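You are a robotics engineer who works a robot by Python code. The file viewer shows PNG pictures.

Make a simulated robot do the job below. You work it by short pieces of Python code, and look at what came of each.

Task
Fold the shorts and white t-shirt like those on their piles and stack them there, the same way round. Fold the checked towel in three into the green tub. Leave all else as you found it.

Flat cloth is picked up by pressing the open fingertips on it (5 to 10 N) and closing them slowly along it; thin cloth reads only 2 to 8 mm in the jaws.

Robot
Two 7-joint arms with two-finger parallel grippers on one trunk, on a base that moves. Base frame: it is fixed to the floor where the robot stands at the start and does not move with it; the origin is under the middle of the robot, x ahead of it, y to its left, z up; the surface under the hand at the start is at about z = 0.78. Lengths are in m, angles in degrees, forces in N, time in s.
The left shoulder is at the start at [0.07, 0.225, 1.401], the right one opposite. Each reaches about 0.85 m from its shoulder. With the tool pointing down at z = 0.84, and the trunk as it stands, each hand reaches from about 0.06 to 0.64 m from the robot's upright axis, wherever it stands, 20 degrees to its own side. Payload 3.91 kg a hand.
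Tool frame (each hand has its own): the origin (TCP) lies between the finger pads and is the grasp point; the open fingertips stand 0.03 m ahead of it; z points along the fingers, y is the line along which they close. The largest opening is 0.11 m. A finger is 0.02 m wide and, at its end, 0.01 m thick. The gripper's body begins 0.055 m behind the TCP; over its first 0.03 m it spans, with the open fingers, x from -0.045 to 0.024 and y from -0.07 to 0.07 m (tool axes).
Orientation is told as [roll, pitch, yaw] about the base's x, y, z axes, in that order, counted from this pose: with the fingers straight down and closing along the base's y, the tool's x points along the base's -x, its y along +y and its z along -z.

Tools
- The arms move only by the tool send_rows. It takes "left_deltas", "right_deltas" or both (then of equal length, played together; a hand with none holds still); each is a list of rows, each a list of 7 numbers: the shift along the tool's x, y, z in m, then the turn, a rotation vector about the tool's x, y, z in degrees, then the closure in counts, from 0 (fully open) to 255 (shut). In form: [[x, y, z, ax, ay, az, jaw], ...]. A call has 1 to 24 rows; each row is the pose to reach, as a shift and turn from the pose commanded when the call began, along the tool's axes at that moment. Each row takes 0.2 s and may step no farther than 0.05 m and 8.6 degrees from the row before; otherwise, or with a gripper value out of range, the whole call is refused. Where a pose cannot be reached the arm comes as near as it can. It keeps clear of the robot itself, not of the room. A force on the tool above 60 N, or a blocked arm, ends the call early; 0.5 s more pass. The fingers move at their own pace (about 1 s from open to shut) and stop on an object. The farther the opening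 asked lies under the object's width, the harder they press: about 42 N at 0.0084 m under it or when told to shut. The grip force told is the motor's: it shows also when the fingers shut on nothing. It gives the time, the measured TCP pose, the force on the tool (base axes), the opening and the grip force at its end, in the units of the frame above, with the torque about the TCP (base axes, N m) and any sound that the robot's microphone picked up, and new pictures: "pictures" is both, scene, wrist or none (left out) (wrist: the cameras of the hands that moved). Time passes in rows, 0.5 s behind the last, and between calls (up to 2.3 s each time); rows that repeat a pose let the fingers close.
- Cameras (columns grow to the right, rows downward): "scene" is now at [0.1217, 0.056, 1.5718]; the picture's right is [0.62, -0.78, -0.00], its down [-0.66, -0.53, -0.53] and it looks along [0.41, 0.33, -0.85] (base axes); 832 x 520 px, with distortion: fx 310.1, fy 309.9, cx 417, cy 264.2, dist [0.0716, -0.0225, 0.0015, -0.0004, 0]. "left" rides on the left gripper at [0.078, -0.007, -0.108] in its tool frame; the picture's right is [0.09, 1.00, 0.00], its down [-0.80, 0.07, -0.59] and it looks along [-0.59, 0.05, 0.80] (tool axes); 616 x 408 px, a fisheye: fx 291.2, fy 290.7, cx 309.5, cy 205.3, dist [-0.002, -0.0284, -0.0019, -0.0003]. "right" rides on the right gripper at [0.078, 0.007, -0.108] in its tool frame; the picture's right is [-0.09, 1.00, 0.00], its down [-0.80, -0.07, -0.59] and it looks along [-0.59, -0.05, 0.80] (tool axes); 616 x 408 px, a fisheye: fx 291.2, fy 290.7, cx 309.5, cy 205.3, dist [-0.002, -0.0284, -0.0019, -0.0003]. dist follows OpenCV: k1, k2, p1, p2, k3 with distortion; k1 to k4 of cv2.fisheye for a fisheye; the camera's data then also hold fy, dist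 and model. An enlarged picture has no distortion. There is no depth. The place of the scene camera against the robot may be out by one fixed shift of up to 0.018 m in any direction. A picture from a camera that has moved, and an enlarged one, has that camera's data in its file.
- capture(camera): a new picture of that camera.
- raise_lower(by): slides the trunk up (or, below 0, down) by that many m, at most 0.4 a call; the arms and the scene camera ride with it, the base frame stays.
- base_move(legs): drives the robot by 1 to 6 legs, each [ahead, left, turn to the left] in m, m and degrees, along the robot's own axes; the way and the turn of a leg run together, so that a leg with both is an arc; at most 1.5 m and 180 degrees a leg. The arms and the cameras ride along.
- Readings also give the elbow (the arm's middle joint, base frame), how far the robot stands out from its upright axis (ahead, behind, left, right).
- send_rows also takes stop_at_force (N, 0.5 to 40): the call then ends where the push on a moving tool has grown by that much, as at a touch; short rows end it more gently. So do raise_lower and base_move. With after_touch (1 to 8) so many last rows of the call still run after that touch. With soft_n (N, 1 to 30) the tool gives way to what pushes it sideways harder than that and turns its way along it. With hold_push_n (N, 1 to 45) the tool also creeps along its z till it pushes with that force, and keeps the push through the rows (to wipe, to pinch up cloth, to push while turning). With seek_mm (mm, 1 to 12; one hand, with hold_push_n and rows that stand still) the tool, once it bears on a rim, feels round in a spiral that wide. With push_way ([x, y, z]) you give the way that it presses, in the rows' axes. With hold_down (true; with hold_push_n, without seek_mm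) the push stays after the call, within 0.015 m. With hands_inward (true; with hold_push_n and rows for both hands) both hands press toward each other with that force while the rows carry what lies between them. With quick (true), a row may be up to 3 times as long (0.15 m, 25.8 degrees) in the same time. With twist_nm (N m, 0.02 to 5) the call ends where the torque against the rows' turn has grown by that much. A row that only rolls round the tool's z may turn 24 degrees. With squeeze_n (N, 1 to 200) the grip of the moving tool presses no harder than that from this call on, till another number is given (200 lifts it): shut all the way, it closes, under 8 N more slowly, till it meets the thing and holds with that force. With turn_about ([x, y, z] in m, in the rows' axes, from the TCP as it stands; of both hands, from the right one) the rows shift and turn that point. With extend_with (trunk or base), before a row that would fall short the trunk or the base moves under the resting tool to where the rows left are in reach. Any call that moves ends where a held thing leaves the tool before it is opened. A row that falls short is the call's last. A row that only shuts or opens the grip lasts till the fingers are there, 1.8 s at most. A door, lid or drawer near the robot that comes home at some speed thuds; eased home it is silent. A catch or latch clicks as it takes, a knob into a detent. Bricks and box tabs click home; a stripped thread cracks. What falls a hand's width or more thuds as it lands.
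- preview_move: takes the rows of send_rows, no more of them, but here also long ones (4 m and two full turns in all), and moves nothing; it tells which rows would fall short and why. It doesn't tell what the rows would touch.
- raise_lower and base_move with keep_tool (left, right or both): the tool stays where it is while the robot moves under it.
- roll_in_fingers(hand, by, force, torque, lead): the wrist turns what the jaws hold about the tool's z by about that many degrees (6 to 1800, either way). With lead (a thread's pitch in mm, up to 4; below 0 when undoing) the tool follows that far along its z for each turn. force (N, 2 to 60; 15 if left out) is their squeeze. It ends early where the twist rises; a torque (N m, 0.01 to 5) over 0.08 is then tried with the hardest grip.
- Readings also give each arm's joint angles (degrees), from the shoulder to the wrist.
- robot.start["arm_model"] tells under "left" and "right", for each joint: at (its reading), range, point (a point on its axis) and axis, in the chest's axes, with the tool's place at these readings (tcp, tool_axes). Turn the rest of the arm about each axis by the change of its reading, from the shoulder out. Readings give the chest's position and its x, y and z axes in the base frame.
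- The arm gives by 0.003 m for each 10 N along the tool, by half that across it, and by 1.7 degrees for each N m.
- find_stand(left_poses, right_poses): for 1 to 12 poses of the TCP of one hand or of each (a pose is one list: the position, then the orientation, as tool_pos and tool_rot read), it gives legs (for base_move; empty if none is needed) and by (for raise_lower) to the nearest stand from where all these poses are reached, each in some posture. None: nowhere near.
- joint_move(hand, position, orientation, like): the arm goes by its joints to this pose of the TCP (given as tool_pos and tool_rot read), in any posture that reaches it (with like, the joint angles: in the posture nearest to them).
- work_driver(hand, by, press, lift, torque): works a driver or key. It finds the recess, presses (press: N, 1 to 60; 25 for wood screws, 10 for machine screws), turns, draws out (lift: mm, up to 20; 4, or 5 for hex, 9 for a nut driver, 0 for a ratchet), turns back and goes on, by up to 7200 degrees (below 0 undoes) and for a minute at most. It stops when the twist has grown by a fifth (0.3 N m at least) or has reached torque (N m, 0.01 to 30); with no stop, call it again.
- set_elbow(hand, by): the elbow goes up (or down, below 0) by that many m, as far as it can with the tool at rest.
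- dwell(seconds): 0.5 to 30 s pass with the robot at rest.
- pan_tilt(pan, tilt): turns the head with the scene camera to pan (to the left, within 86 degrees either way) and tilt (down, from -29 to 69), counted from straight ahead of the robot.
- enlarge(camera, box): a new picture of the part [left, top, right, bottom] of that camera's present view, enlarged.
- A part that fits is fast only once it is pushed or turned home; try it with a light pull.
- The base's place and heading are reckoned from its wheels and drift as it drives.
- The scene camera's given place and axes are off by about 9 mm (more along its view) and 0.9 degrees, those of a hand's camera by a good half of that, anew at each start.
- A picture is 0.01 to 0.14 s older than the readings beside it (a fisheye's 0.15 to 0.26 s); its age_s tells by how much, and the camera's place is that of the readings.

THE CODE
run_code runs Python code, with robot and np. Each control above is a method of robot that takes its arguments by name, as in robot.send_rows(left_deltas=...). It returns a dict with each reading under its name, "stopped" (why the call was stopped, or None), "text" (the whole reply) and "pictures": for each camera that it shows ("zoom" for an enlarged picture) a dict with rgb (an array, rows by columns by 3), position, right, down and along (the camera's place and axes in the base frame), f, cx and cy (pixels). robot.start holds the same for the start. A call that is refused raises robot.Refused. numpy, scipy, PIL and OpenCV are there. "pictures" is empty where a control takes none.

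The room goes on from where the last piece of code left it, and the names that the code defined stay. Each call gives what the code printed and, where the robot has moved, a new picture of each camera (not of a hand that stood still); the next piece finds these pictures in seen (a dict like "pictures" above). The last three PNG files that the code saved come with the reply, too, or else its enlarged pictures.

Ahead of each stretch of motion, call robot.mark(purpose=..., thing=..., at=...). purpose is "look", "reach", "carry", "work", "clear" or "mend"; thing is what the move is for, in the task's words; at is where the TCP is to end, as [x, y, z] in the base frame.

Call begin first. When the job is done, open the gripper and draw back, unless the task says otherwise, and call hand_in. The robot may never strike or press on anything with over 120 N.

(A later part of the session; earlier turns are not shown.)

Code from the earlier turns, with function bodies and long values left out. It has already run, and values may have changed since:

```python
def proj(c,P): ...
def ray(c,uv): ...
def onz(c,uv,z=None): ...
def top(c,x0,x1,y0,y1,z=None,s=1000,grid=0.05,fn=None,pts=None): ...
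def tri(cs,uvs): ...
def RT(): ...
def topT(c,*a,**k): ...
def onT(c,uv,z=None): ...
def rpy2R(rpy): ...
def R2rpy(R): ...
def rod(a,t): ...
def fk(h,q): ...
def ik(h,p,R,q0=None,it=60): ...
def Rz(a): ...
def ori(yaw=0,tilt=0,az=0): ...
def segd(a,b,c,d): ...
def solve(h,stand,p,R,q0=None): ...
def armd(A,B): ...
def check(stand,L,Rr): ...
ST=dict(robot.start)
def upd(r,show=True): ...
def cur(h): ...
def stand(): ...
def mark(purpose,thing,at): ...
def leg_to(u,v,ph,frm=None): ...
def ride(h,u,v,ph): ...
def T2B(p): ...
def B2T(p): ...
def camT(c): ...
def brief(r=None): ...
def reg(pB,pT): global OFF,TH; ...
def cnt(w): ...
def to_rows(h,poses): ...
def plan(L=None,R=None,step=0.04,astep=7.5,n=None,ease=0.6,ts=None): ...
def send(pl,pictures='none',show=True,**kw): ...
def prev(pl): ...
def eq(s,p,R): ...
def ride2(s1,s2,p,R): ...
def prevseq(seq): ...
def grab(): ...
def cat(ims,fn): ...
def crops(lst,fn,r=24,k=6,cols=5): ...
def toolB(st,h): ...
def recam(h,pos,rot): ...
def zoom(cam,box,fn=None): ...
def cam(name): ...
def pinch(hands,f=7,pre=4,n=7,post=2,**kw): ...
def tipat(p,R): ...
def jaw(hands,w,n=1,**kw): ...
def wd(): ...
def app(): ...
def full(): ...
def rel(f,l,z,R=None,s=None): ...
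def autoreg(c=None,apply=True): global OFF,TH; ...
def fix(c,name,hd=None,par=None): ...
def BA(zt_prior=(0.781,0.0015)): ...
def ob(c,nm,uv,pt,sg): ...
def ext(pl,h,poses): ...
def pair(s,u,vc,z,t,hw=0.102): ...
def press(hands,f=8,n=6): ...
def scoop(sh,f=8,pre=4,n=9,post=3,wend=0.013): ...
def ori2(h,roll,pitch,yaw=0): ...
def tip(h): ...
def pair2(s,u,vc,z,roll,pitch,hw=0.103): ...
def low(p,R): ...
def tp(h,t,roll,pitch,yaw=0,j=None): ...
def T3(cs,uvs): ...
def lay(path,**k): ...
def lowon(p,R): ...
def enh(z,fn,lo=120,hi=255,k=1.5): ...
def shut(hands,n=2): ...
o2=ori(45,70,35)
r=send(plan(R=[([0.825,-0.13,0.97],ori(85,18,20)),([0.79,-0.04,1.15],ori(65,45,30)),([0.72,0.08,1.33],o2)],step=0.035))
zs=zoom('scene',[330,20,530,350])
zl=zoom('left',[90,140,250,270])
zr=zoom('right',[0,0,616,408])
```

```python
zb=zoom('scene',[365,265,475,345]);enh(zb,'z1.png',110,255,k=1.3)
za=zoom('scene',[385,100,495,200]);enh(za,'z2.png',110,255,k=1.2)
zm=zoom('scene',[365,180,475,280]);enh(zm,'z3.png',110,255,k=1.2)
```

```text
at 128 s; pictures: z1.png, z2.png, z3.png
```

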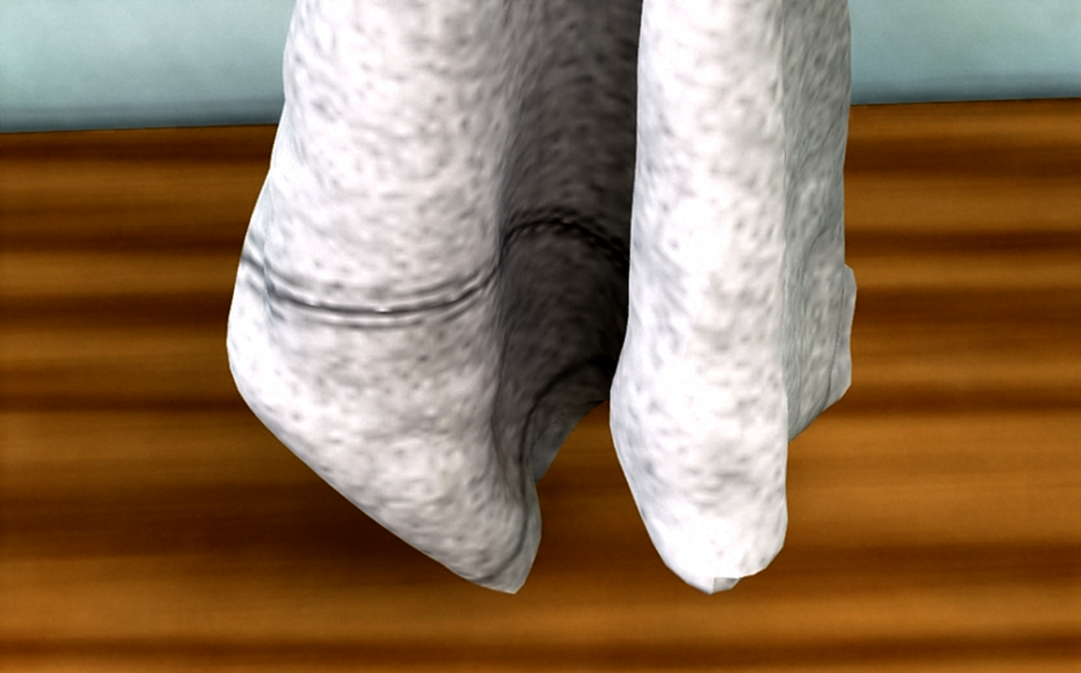

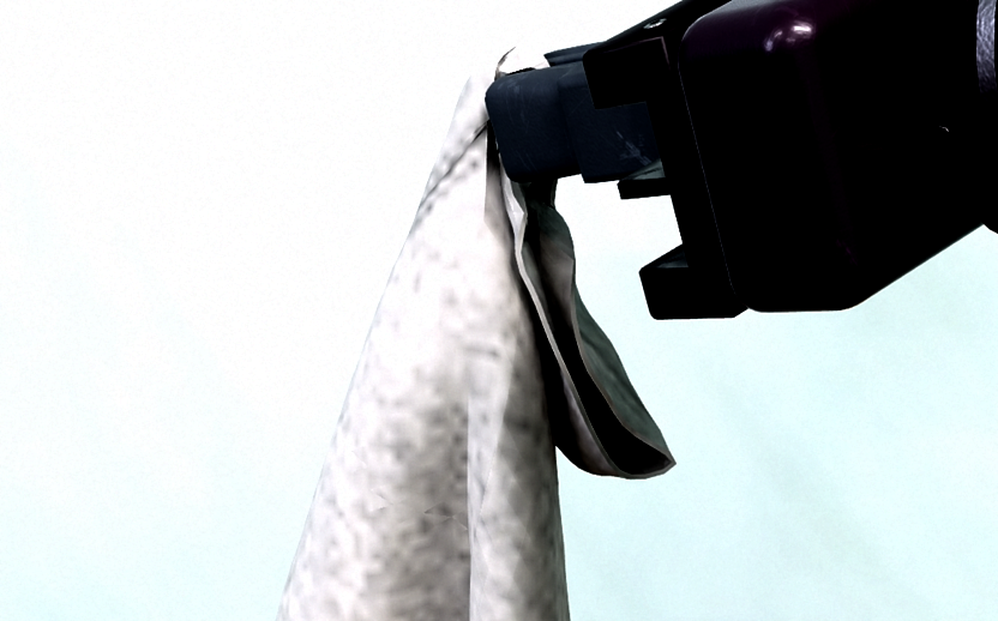

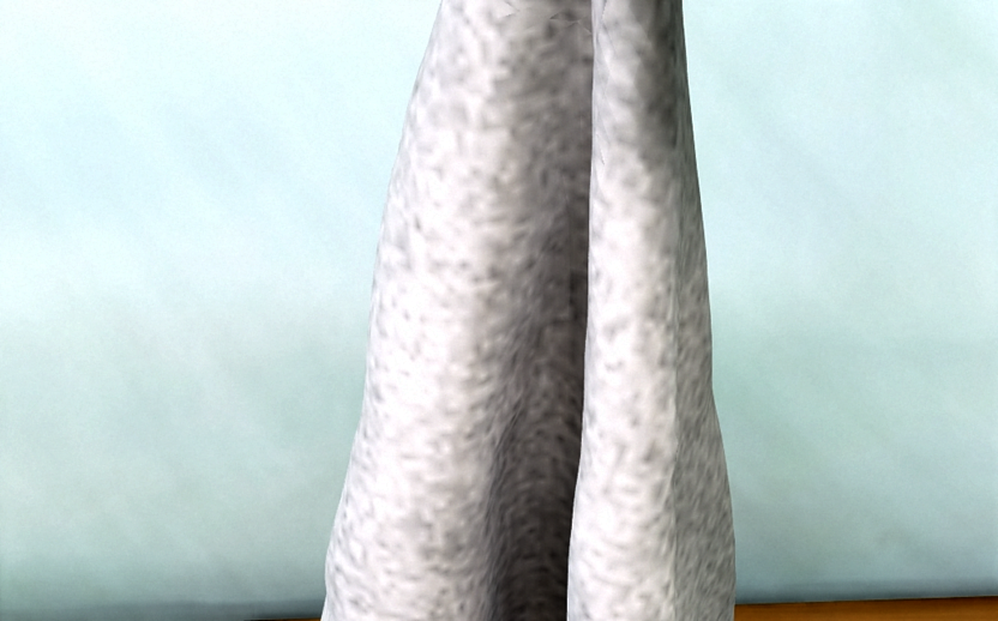

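```python
zl=zoom('left',[90,140,250,270])
for a in ((515,592),(715,592),(850,385),(228,350)):
    for b in ((607,238),(510,240),(278,325),(478,330)):
        p,e=T3([zb,zl],[np.array(a)/1.3,np.array(b)/1.2])
        if e[0]<0.008: print(a,b,p,e)
print(tip('right'))
```

```text
(515, 592) (607, 238) [0.602 0.507 1.042] [0.0007, 0.0007]
(515, 592) (478, 330) [0.566 0.511 1.101] [0.0037, 0.0037]
(715, 592) (510, 240) [0.599 0.458 1.055] [0.0072, 0.0072]
(715, 592) (278, 325) [0.542 0.464 1.133] [0.0023, 0.0023]
(850, 385) (607, 238) [0.705 0.403 1.003] [0.0059, 0.0059]
(850, 385) (510, 240) [0.662 0.406 1.044] [0.0044, 0.0044]
[0.62928429 0.47034235 1.49800746]
at 131 s; pictures: 234_zoom.png
```

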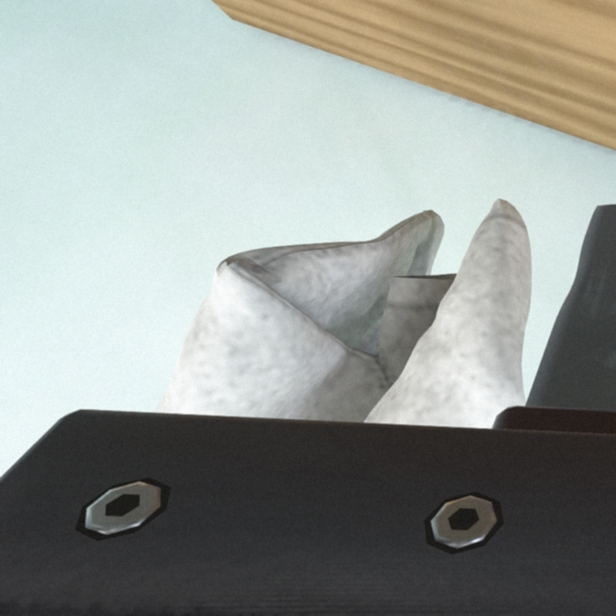

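```python
oA=ori(-75,78,-75)
pl=plan(L=[(tipat([0.565,0.68,1.13],oA),oA,cnt(0.06))])
r=prev(pl)
if 'every row' in r['text']:
    mark('reach','white t-shirt',pl['left'][-1][0]);send(pl)
    zl=zoom('left',[0,0,616,408]);enh(zl,'z1.png',30,255,k=1.5)
```

```text
rows 11 | every row is in reach
  >> left joints allow a turn about the tool's z of: [220.0, -160.0]
  L [0.557 0.709 1.137] dir [ 0.25 -0.95 -0.21] y [0.97 0.26 0.  ] F [ 3.7 -2.5 -0.3] w 0.0599 gf 0.1 q [19, 41, -17, 83, -66, 28, 18]
  R [0.606 0.454 1.508] dir [ 0.77  0.54 -0.34] y [-0.61  0.77 -0.17] F [ 1.1  0.4 -0.7] w 0.0023 gf 41.9 q [88, 53, -52, 115, -60, -16, 101]
  stand [0.038 0.544 0.246 1.439] t 134.8
at 135 s; pictures: scene, left, z1.png
```

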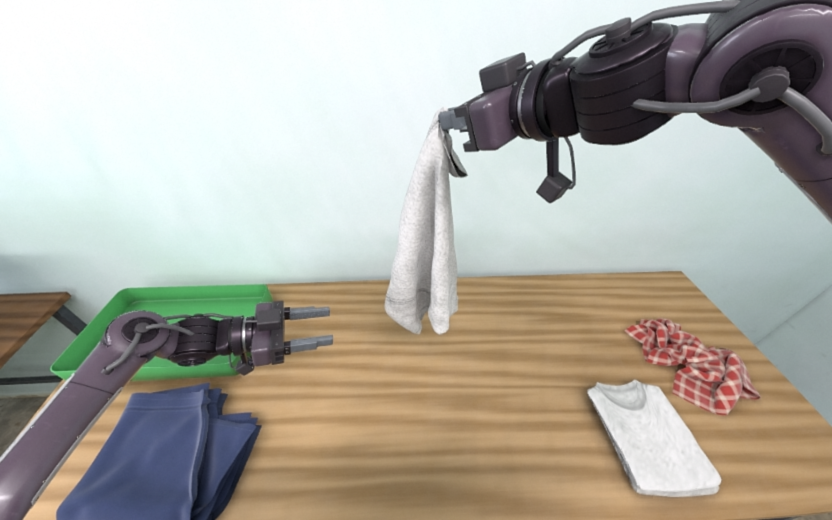

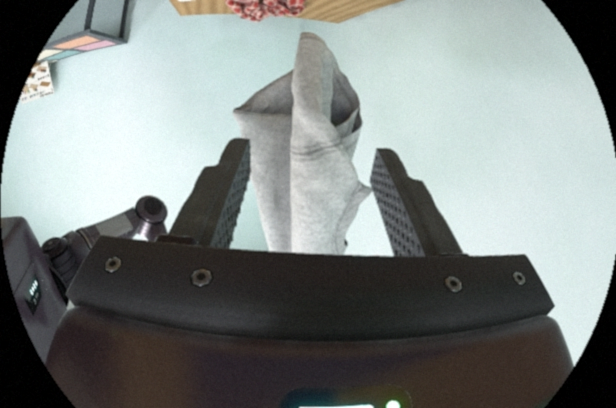

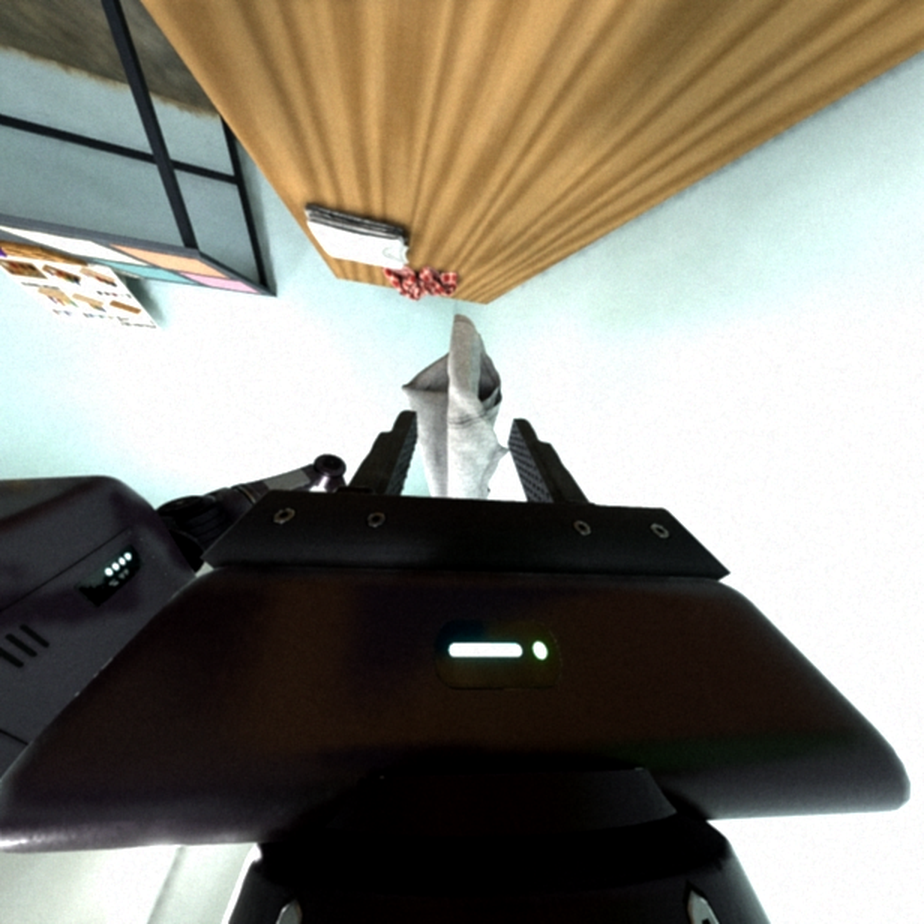

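```python
zl=zoom('left',[215,25,405,260]);I=enh(zl,'z1.png',50,235,k=1.5)
zb=zoom('scene',[365,265,475,345]);enh(zb,'z2.png',110,255,k=1.3);
```

```text
at 135 s; pictures: z1.png, z2.png
```

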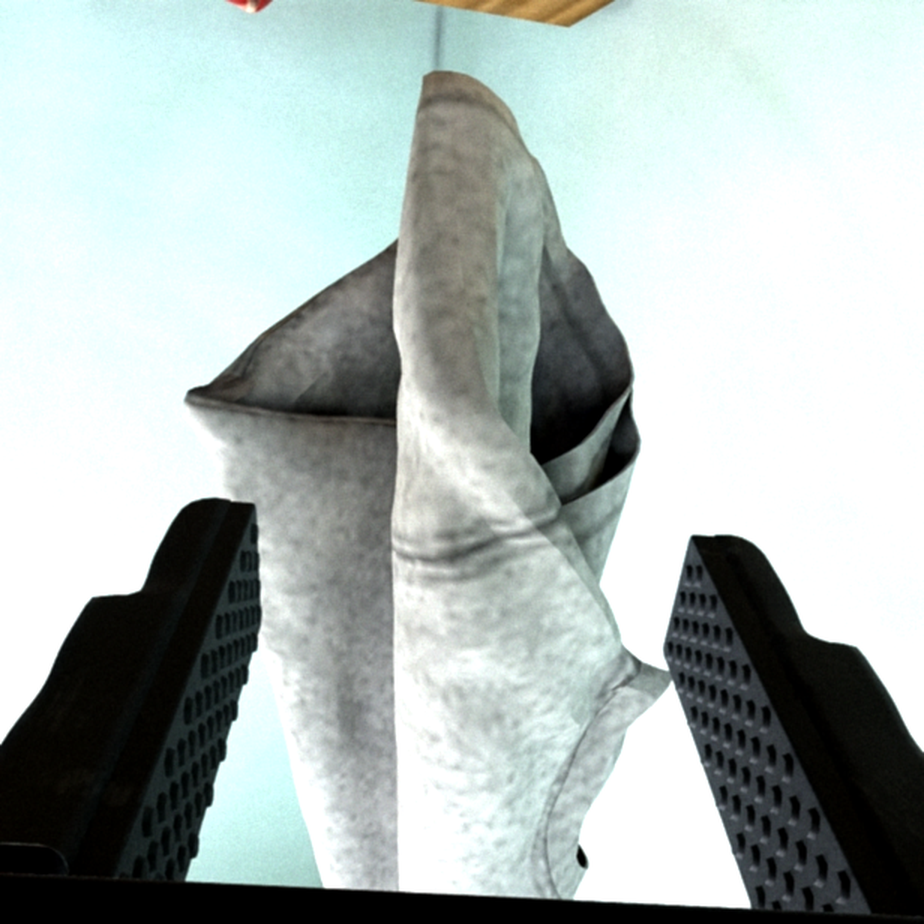

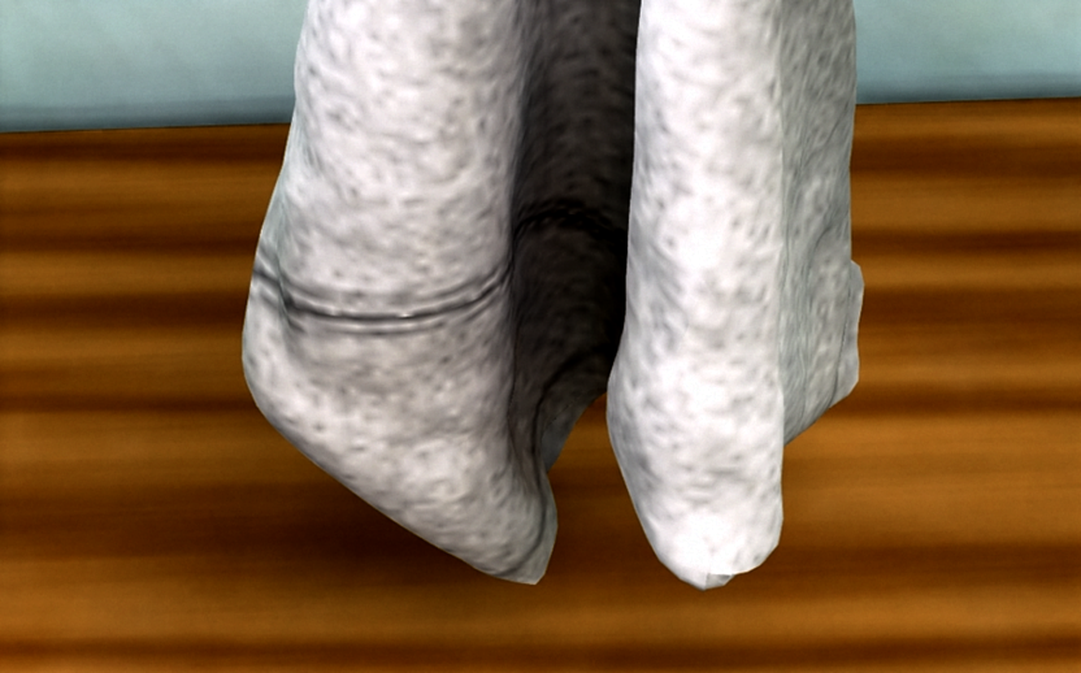

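```python
t=tip('right');Rr=cur('right')[1]
R2=Rz(72)@Rr
pl=plan(R=[(tipat(t+[-0.03,0,0],R2),R2)],astep=4.5,ease=1.0)
r=prev(pl)
if 'every row' in r['text']:
    mark('work','white t-shirt',pl['right'][-1][0]);send(pl)
```

```text
rows 17 | every row is in reach
  >> right joints allow a turn about the tool's z of: [160.0, -330.0]
  L [0.558 0.709 1.137] dir [ 0.25 -0.94 -0.21] y [0.97 0.26 0.  ] F [ 4.  -2.2 -0.7] w 0.0599 gf 0.0 q [19, 41, -17, 83, -66, 28, 19]
  R [0.607 0.443 1.508] dir [-0.27  0.9  -0.34] y [-0.93 -0.34 -0.17] F [ 0.8 -0.4  0.7] w 0.0023 gf 41.9 q [116, 34, -100, 58, -67, 84, 30]
  stand [0.038 0.544 0.246 1.439] t 139.8
at 140 s; pictures: scene, right
```

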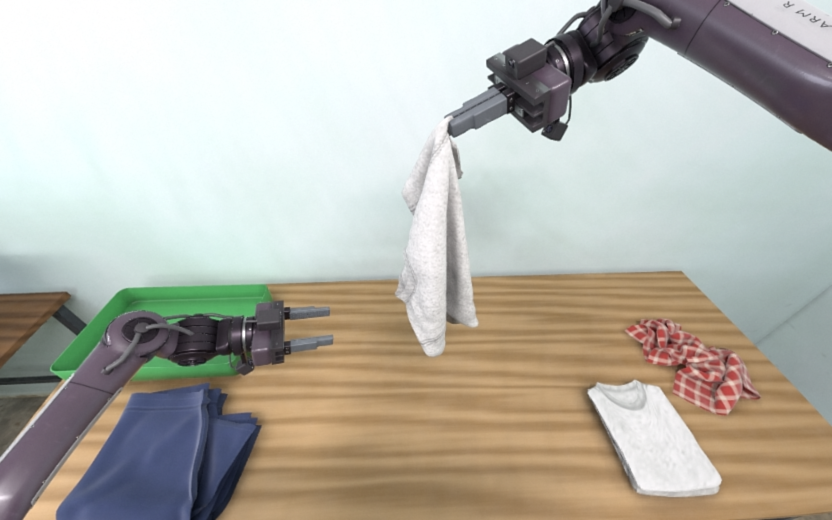

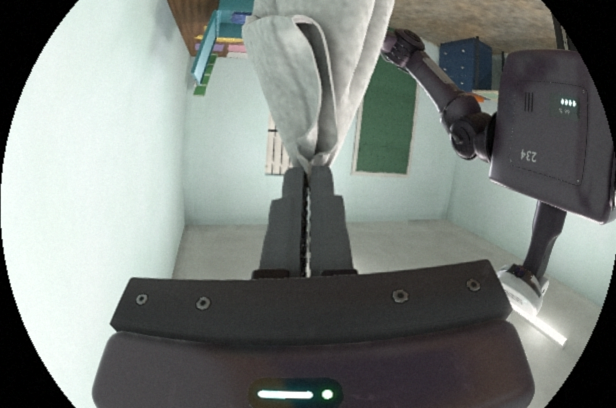

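```python
zl=zoom('left',[200,20,420,260]);I=enh(zl,'z1.png',50,245,k=1.5)
zb=zoom('scene',[370,255,500,365]);enh(zb,'z2.png',110,255,k=1.3)
za=zoom('scene',[370,150,500,265]);enh(za,'z3.png',110,255,k=1.3);
```

```text
at 140 s; pictures: z1.png, z2.png, z3.png
```

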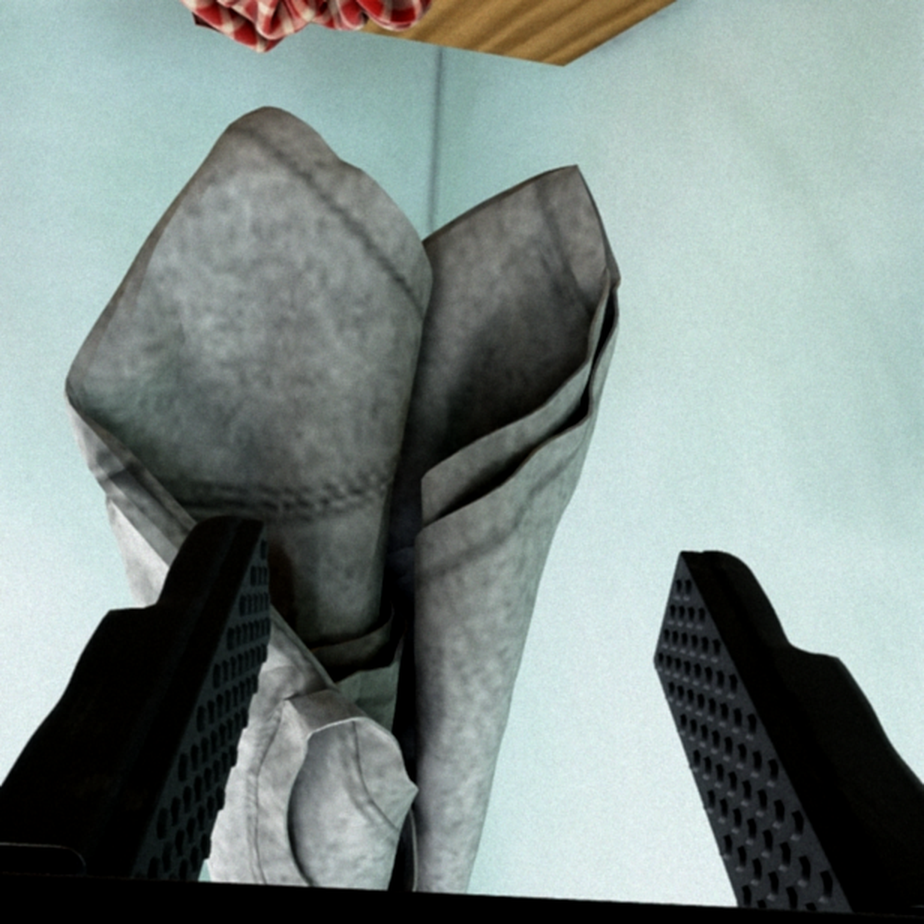

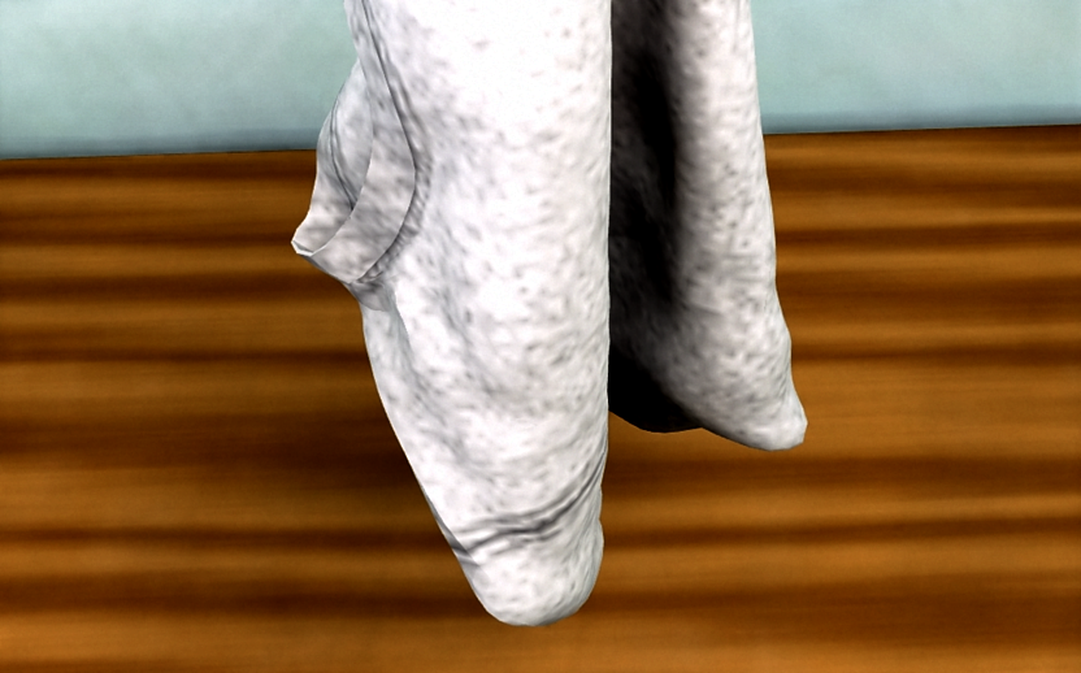

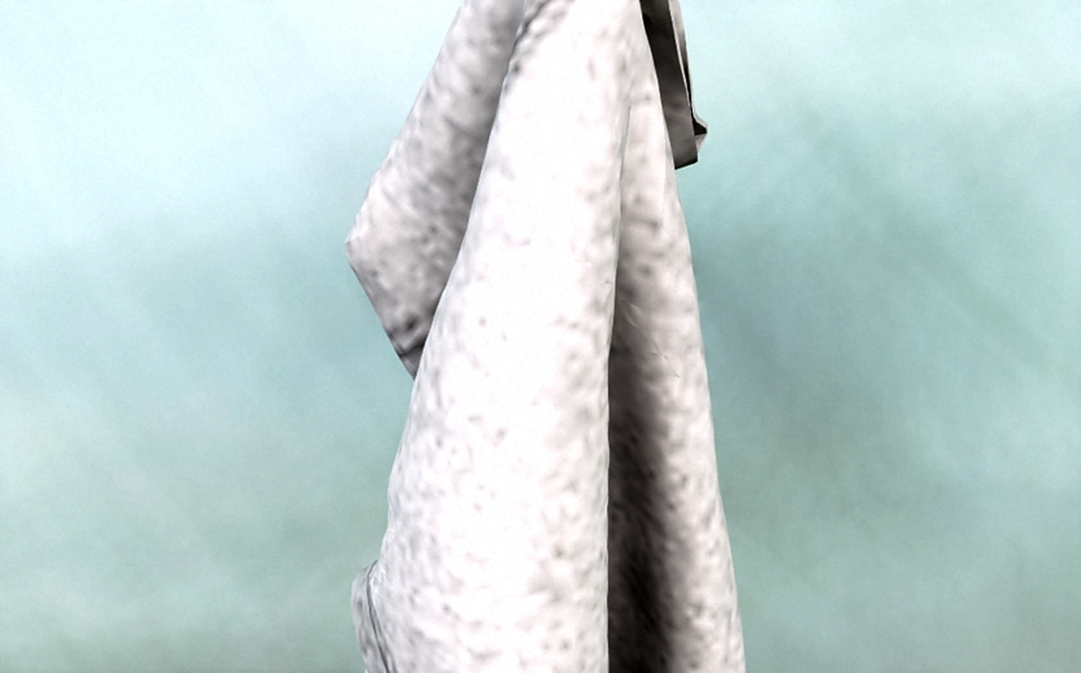

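```python
for nm,a,b in (('armhole',(466,552),(130,462)),('collar base',(357,286),(333,688)),('collar tip',(295,245),(355,718)),('kink',(520,624),(68,388)),('hem corner',(802,440),(577,166))):
    print(nm,T3([zb,zl],[np.array(a)/1.3,np.array(b)/1.5]))
print('armhole on front, right side',onT(zb,np.array([600,470])/1.3,1.125))
zl2=zoom('left',[200,20,420,260]);print(np.abs(zl2['rgb'].astype(float)-zl['rgb']).mean())
```

```text
armhole (array([0.513, 0.5  , 1.144]), [0.0007, 0.0007])
collar base (array([0.569, 0.531, 1.206]), [0.0025, 0.0025])
collar tip (array([0.576, 0.548, 1.213]), [0.0011, 0.0011])
kink (array([0.497, 0.484, 1.126]), [0.0023, 0.0023])
hem corner (array([0.675, 0.363, 1.016]), [0.0301, 0.0301])
armhole on front, right side [[0.55410002 0.45410726 1.125     ]]
18.756829074605047
at 140 s; pictures: 247_zoom.png
```

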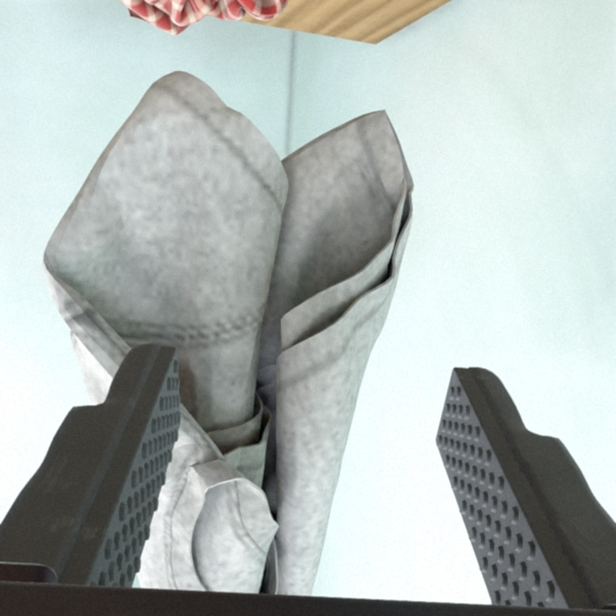

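```python
def frame(z,y):
    z=np.array(z,float);z/=np.linalg.norm(z);y=np.array(y,float);y-=z*(y@z);y/=np.linalg.norm(y)
    return np.stack([np.cross(y,z),y,z],1)
oB=frame([-0.2,-0.96,0.15],[0.80,-0.30,-0.50])
Gp=np.array([0.531,0.510,1.163])
pl=plan(L=[(tipat(Gp-0.07*oB[:,2],oB),oB,cnt(0.045)),(tipat(Gp-0.02*oB[:,2],oB),oB)],step=0.03,astep=6)
r=prev(ext(pl,0,{'left':[(tipat(Gp+0.025*oB[:,2],oB),oB)]}))
if 'every row' in r['text']:
    mark('reach','white t-shirt',tipat(Gp+0.022*oB[:,2],oB));send(pl)
    zl=zoom('left',[180,40,440,260]);I=enh(zl,'z1.png',30,245,k=1.2)
    zb=zoom('scene',[340,255,500,375]);enh(zb,'z2.png',60,255,k=1.2)
```

```text
rows 11 | every row is in reach
  >> left joints allow a turn about the tool's z of: [320.0, -150.0]
  L [0.54  0.558 1.156] dir [-0.2  -0.97  0.15] y [ 0.82 -0.25 -0.51] F [ 4.2 -1.9 -1.2] w 0.0448 gf 0.0 q [48, 25, -57, 56, -70, 62, 35]
  R [0.607 0.442 1.508] dir [-0.27  0.9  -0.34] y [-0.93 -0.34 -0.17] F [ 0.7 -0.1  0.8] w 0.0023 gf 42.4 q [116, 34, -100, 58, -67, 84, 30]
  stand [0.038 0.544 0.246 1.439] t 143.5
at 144 s; pictures: scene, left, z1.png, z2.png
```

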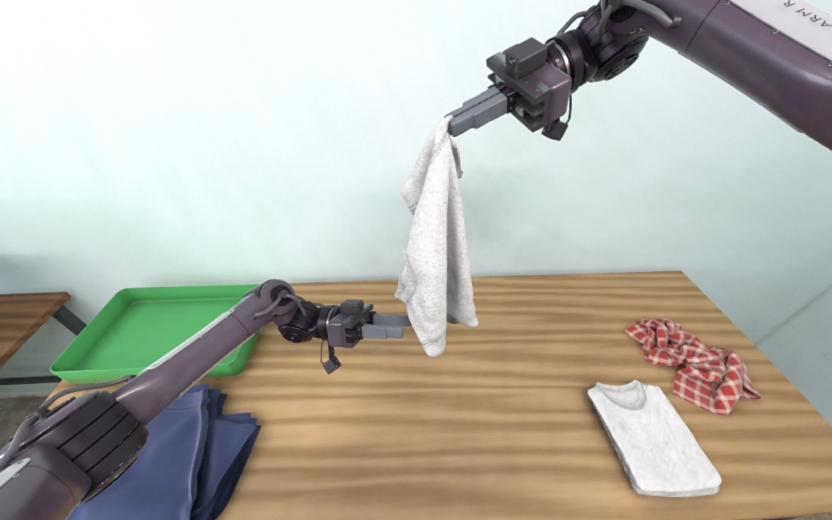

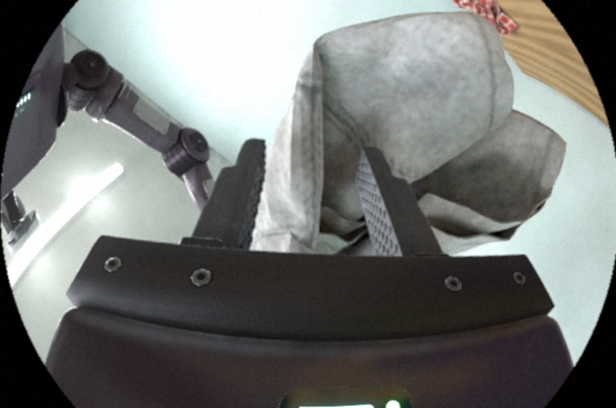

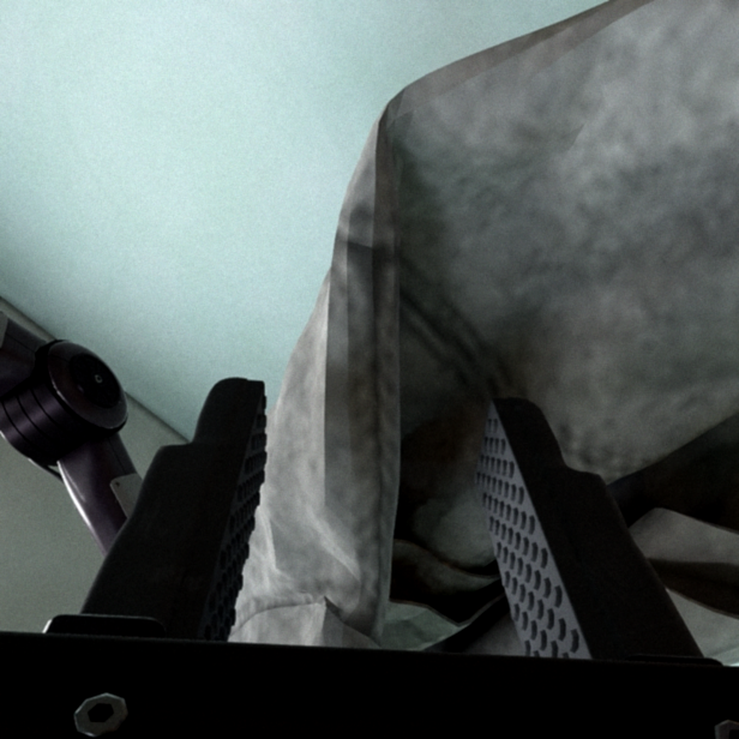

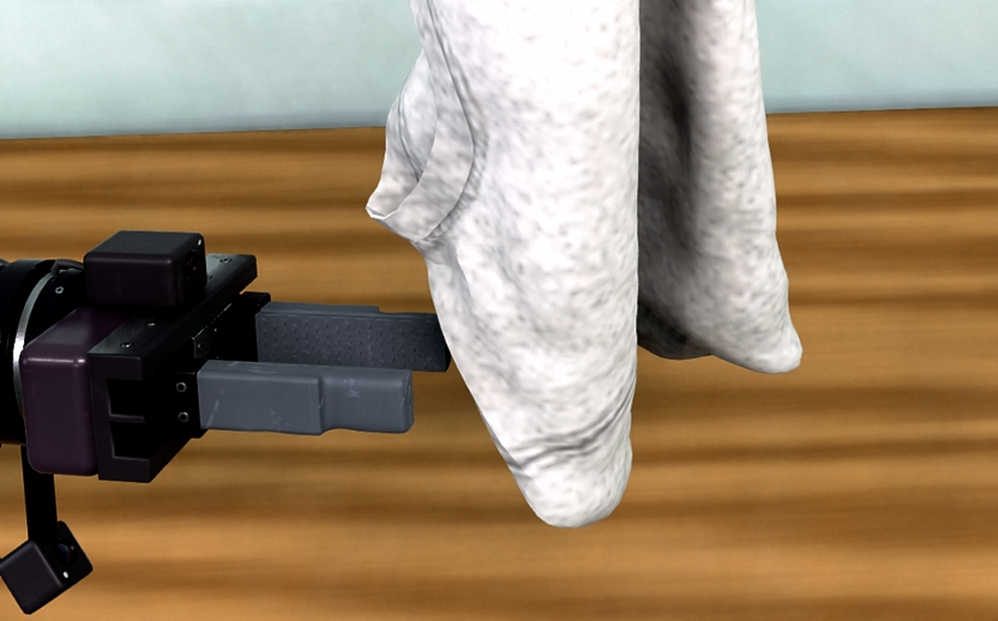

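```python
mark('reach','white t-shirt',tipat(Gp+0.023*oB[:,2],oB))
send(plan(L=[(tipat(Gp+0.023*oB[:,2]-0.002*oB[:,1],oB),oB)],n=3),show=False)
shut(['left'])
zl=zoom('left',[180,40,440,260]);I=enh(zl,'z1.png',30,245,k=1.2)
zb=zoom('scene',[340,255,500,375]);enh(zb,'z2.png',60,255,k=1.2);
```

```text
>> left joints allow a turn about the tool's z of: [320.0, -140.0]
  L [0.531 0.517 1.163] dir [-0.2  -0.97  0.15] y [ 0.82 -0.25 -0.52] F [ 3.3 -3.9 -0.1] w 0.0025 gf 42.1 q [43, 22, -51, 61, -67, 54, 40]
  R [0.607 0.442 1.508] dir [-0.27  0.9  -0.34] y [-0.93 -0.34 -0.17] F [0.8 0.2 0.9] w 0.0023 gf 41.9 q [116, 34, -100, 58, -67, 84, 30]
  stand [0.038 0.544 0.246 1.439] t 145.8
at 146 s; pictures: scene, left, z1.png, z2.png
```

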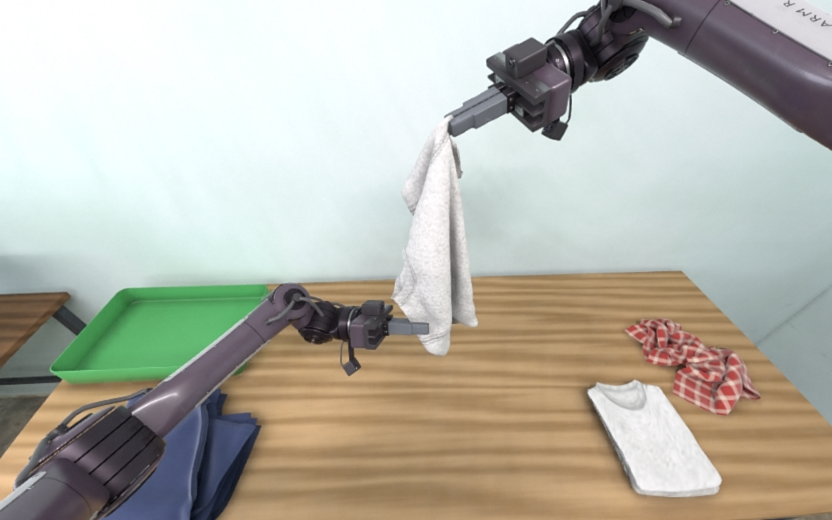

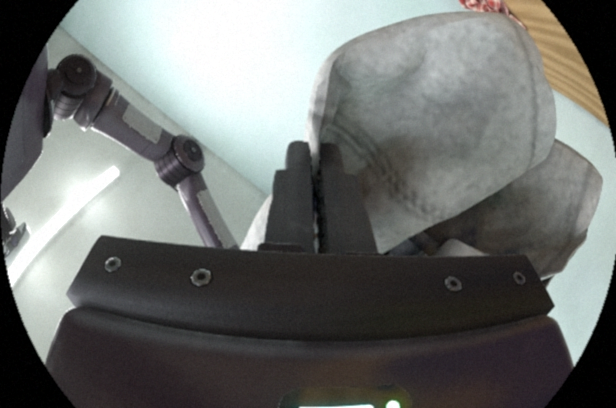

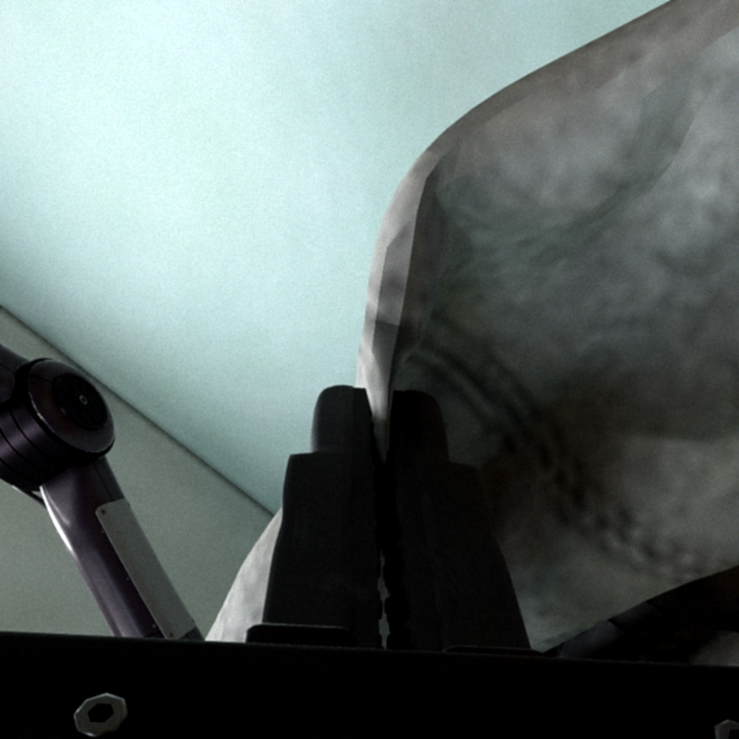

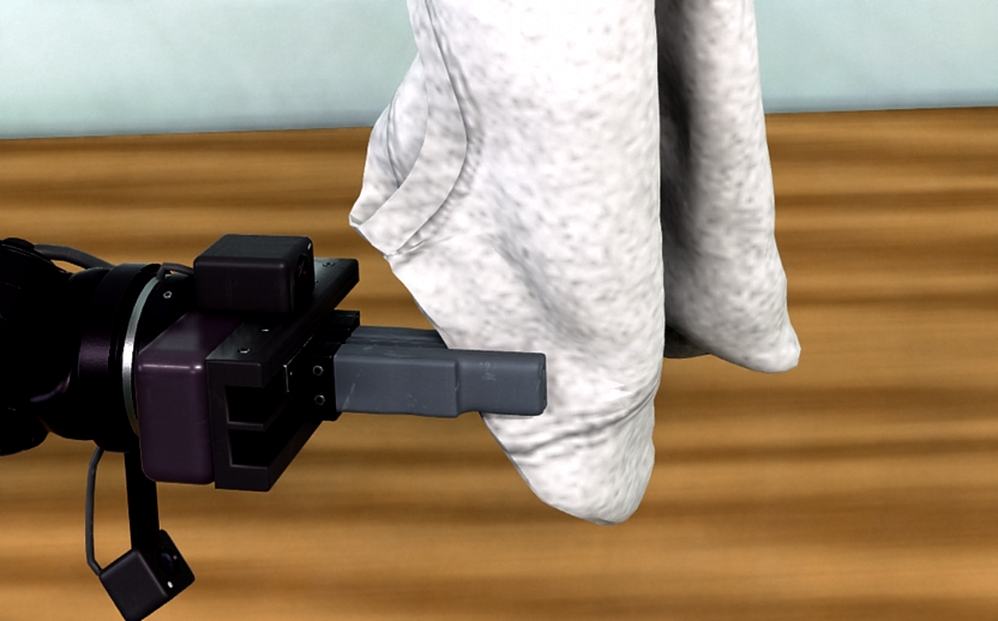

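```python
oL1=ori(-90,60,-88)
oR1=ori(90,72,88)
def T(t,R,j=None): return (tipat(t,R),R,j)
pl=plan(L=[T([0.54,0.55,1.28],ori(-92,78,-95)),T([0.55,0.55,1.41],oL1)],R=[T([0.59,0.29,1.40],ori(100,71,95)),T([0.58,0.33,1.19],oR1)],step=0.035)
r=prev(ext(pl,0,{'left':[T([0.55,0.55,1.41],oL1)[:2]],'right':[T([0.56,0.27,1.17],oR1)[:2]]}))
if 'every row' in r['text']:
    mark('work','white t-shirt',pl['left'][-1][0]);send(pl)
    zb=zoom('scene',[330,110,620,400]);enh(zb,'z2.png',60,255,k=1.2)
```

```text
rows 14 | every row is in reach
  >> left joints allow a turn about the tool's z of: [250.0, -110.0]
  >> right joints allow a turn about the tool's z of: [160.0, -260.0]
  L [0.548 0.577 1.425] dir [ 0.03 -0.87 -0.49] y [1.   0.02 0.03] F [ 3.1 -2.  -3. ] w 0.0025 gf 41.6 q [79, 42, -48, 97, -71, 27, 64]
  R [0.579 0.302 1.199] dir [ 0.03  0.95 -0.31] y [-1.    0.02 -0.03] F [1.1 0.2 1.3] w 0.0023 gf 41.7 q [74, 64, -88, 77, -42, 63, 33]
  stand [0.038 0.544 0.246 1.439] t 150.6
at 151 s; pictures: scene, right, left, z2.png
```

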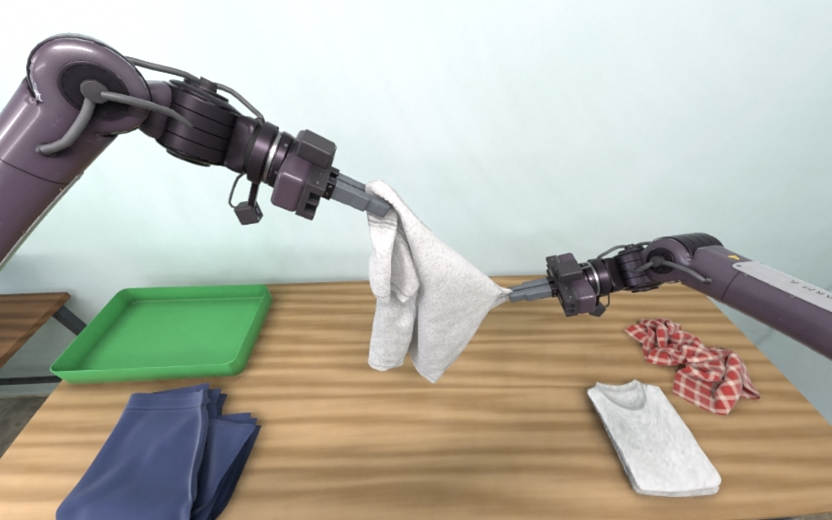

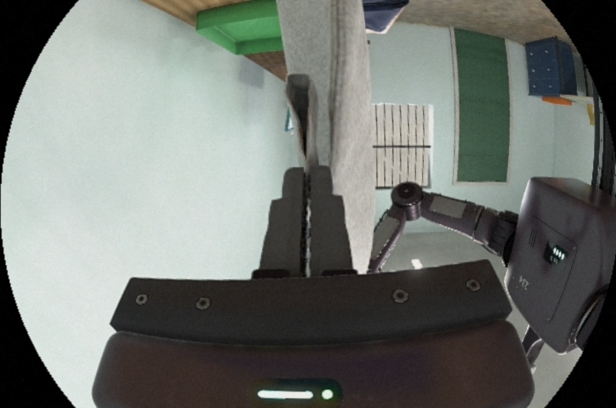

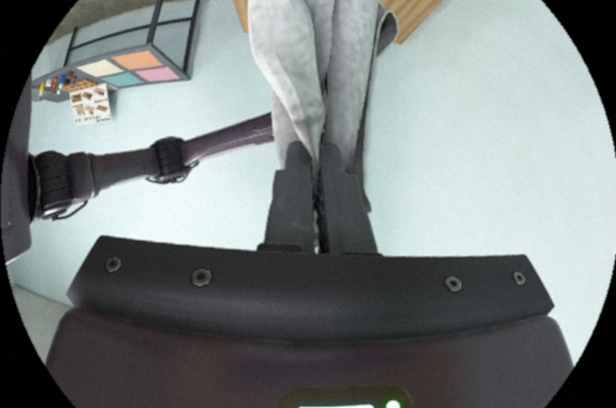

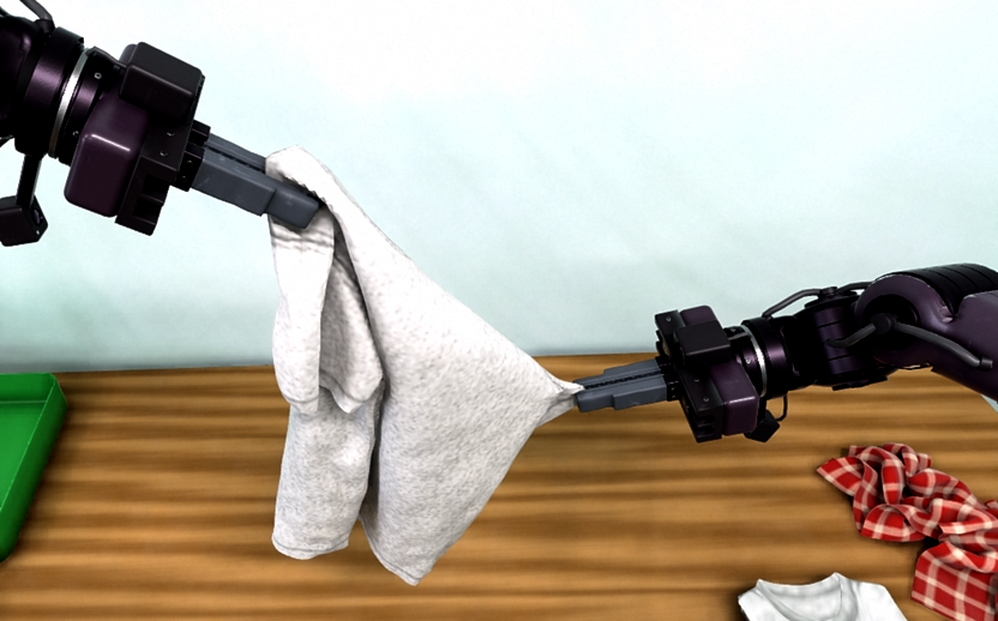

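```python
oL2=ori(-90,55,0)
def mv(): return plan(L=[T([0.56,0.57,1.40],ori(-90,55,-45)),T([0.57,0.58,1.385],oL2)],R=[T([0.565,0.27,1.16],oR1,cnt(0.05)),T([0.55,0.25,1.13],oR1,cnt(0.05))],step=0.035,astep=6)
r=prev(mv())
if 'every row' in r['text']:
    mark('clear','white t-shirt',mv()['right'][-1][0]);jaw(['right'],0.04);send(mv())
    zb=zoom('scene',[300,150,560,420]);enh(zb,'z2.png',60,255,k=1.4)
    zr=zoom('right',[130,0,490,280]);enh(zr,'z1.png',30,255,k=1.4)
```

```text
rows 14 | every row is in reach
  >> left joints allow a turn about the tool's z of: [280.0, -70.0]
  >> right joints allow a turn about the tool's z of: [190.0, -290.0]
  L [0.546 0.58  1.402] dir [ 0.82  0.   -0.57] y [ 0.57 -0.    0.82] F [ 2.2  1.9 -2.2] w 0.0025 gf 41.9 q [128, 22, -98, 119, -84, -21, 97]
  R [0.549 0.221 1.139] dir [ 0.03  0.95 -0.31] y [-1.    0.02 -0.04] F [2.3 0.7 1.6] w 0.0483 gf 0.1 q [74, 64, -102, 65, -42, 75, 20]
  stand [0.038 0.544 0.246 1.439] t 155.9
at 156 s; pictures: scene, right, left, z2.png, z1.png
```

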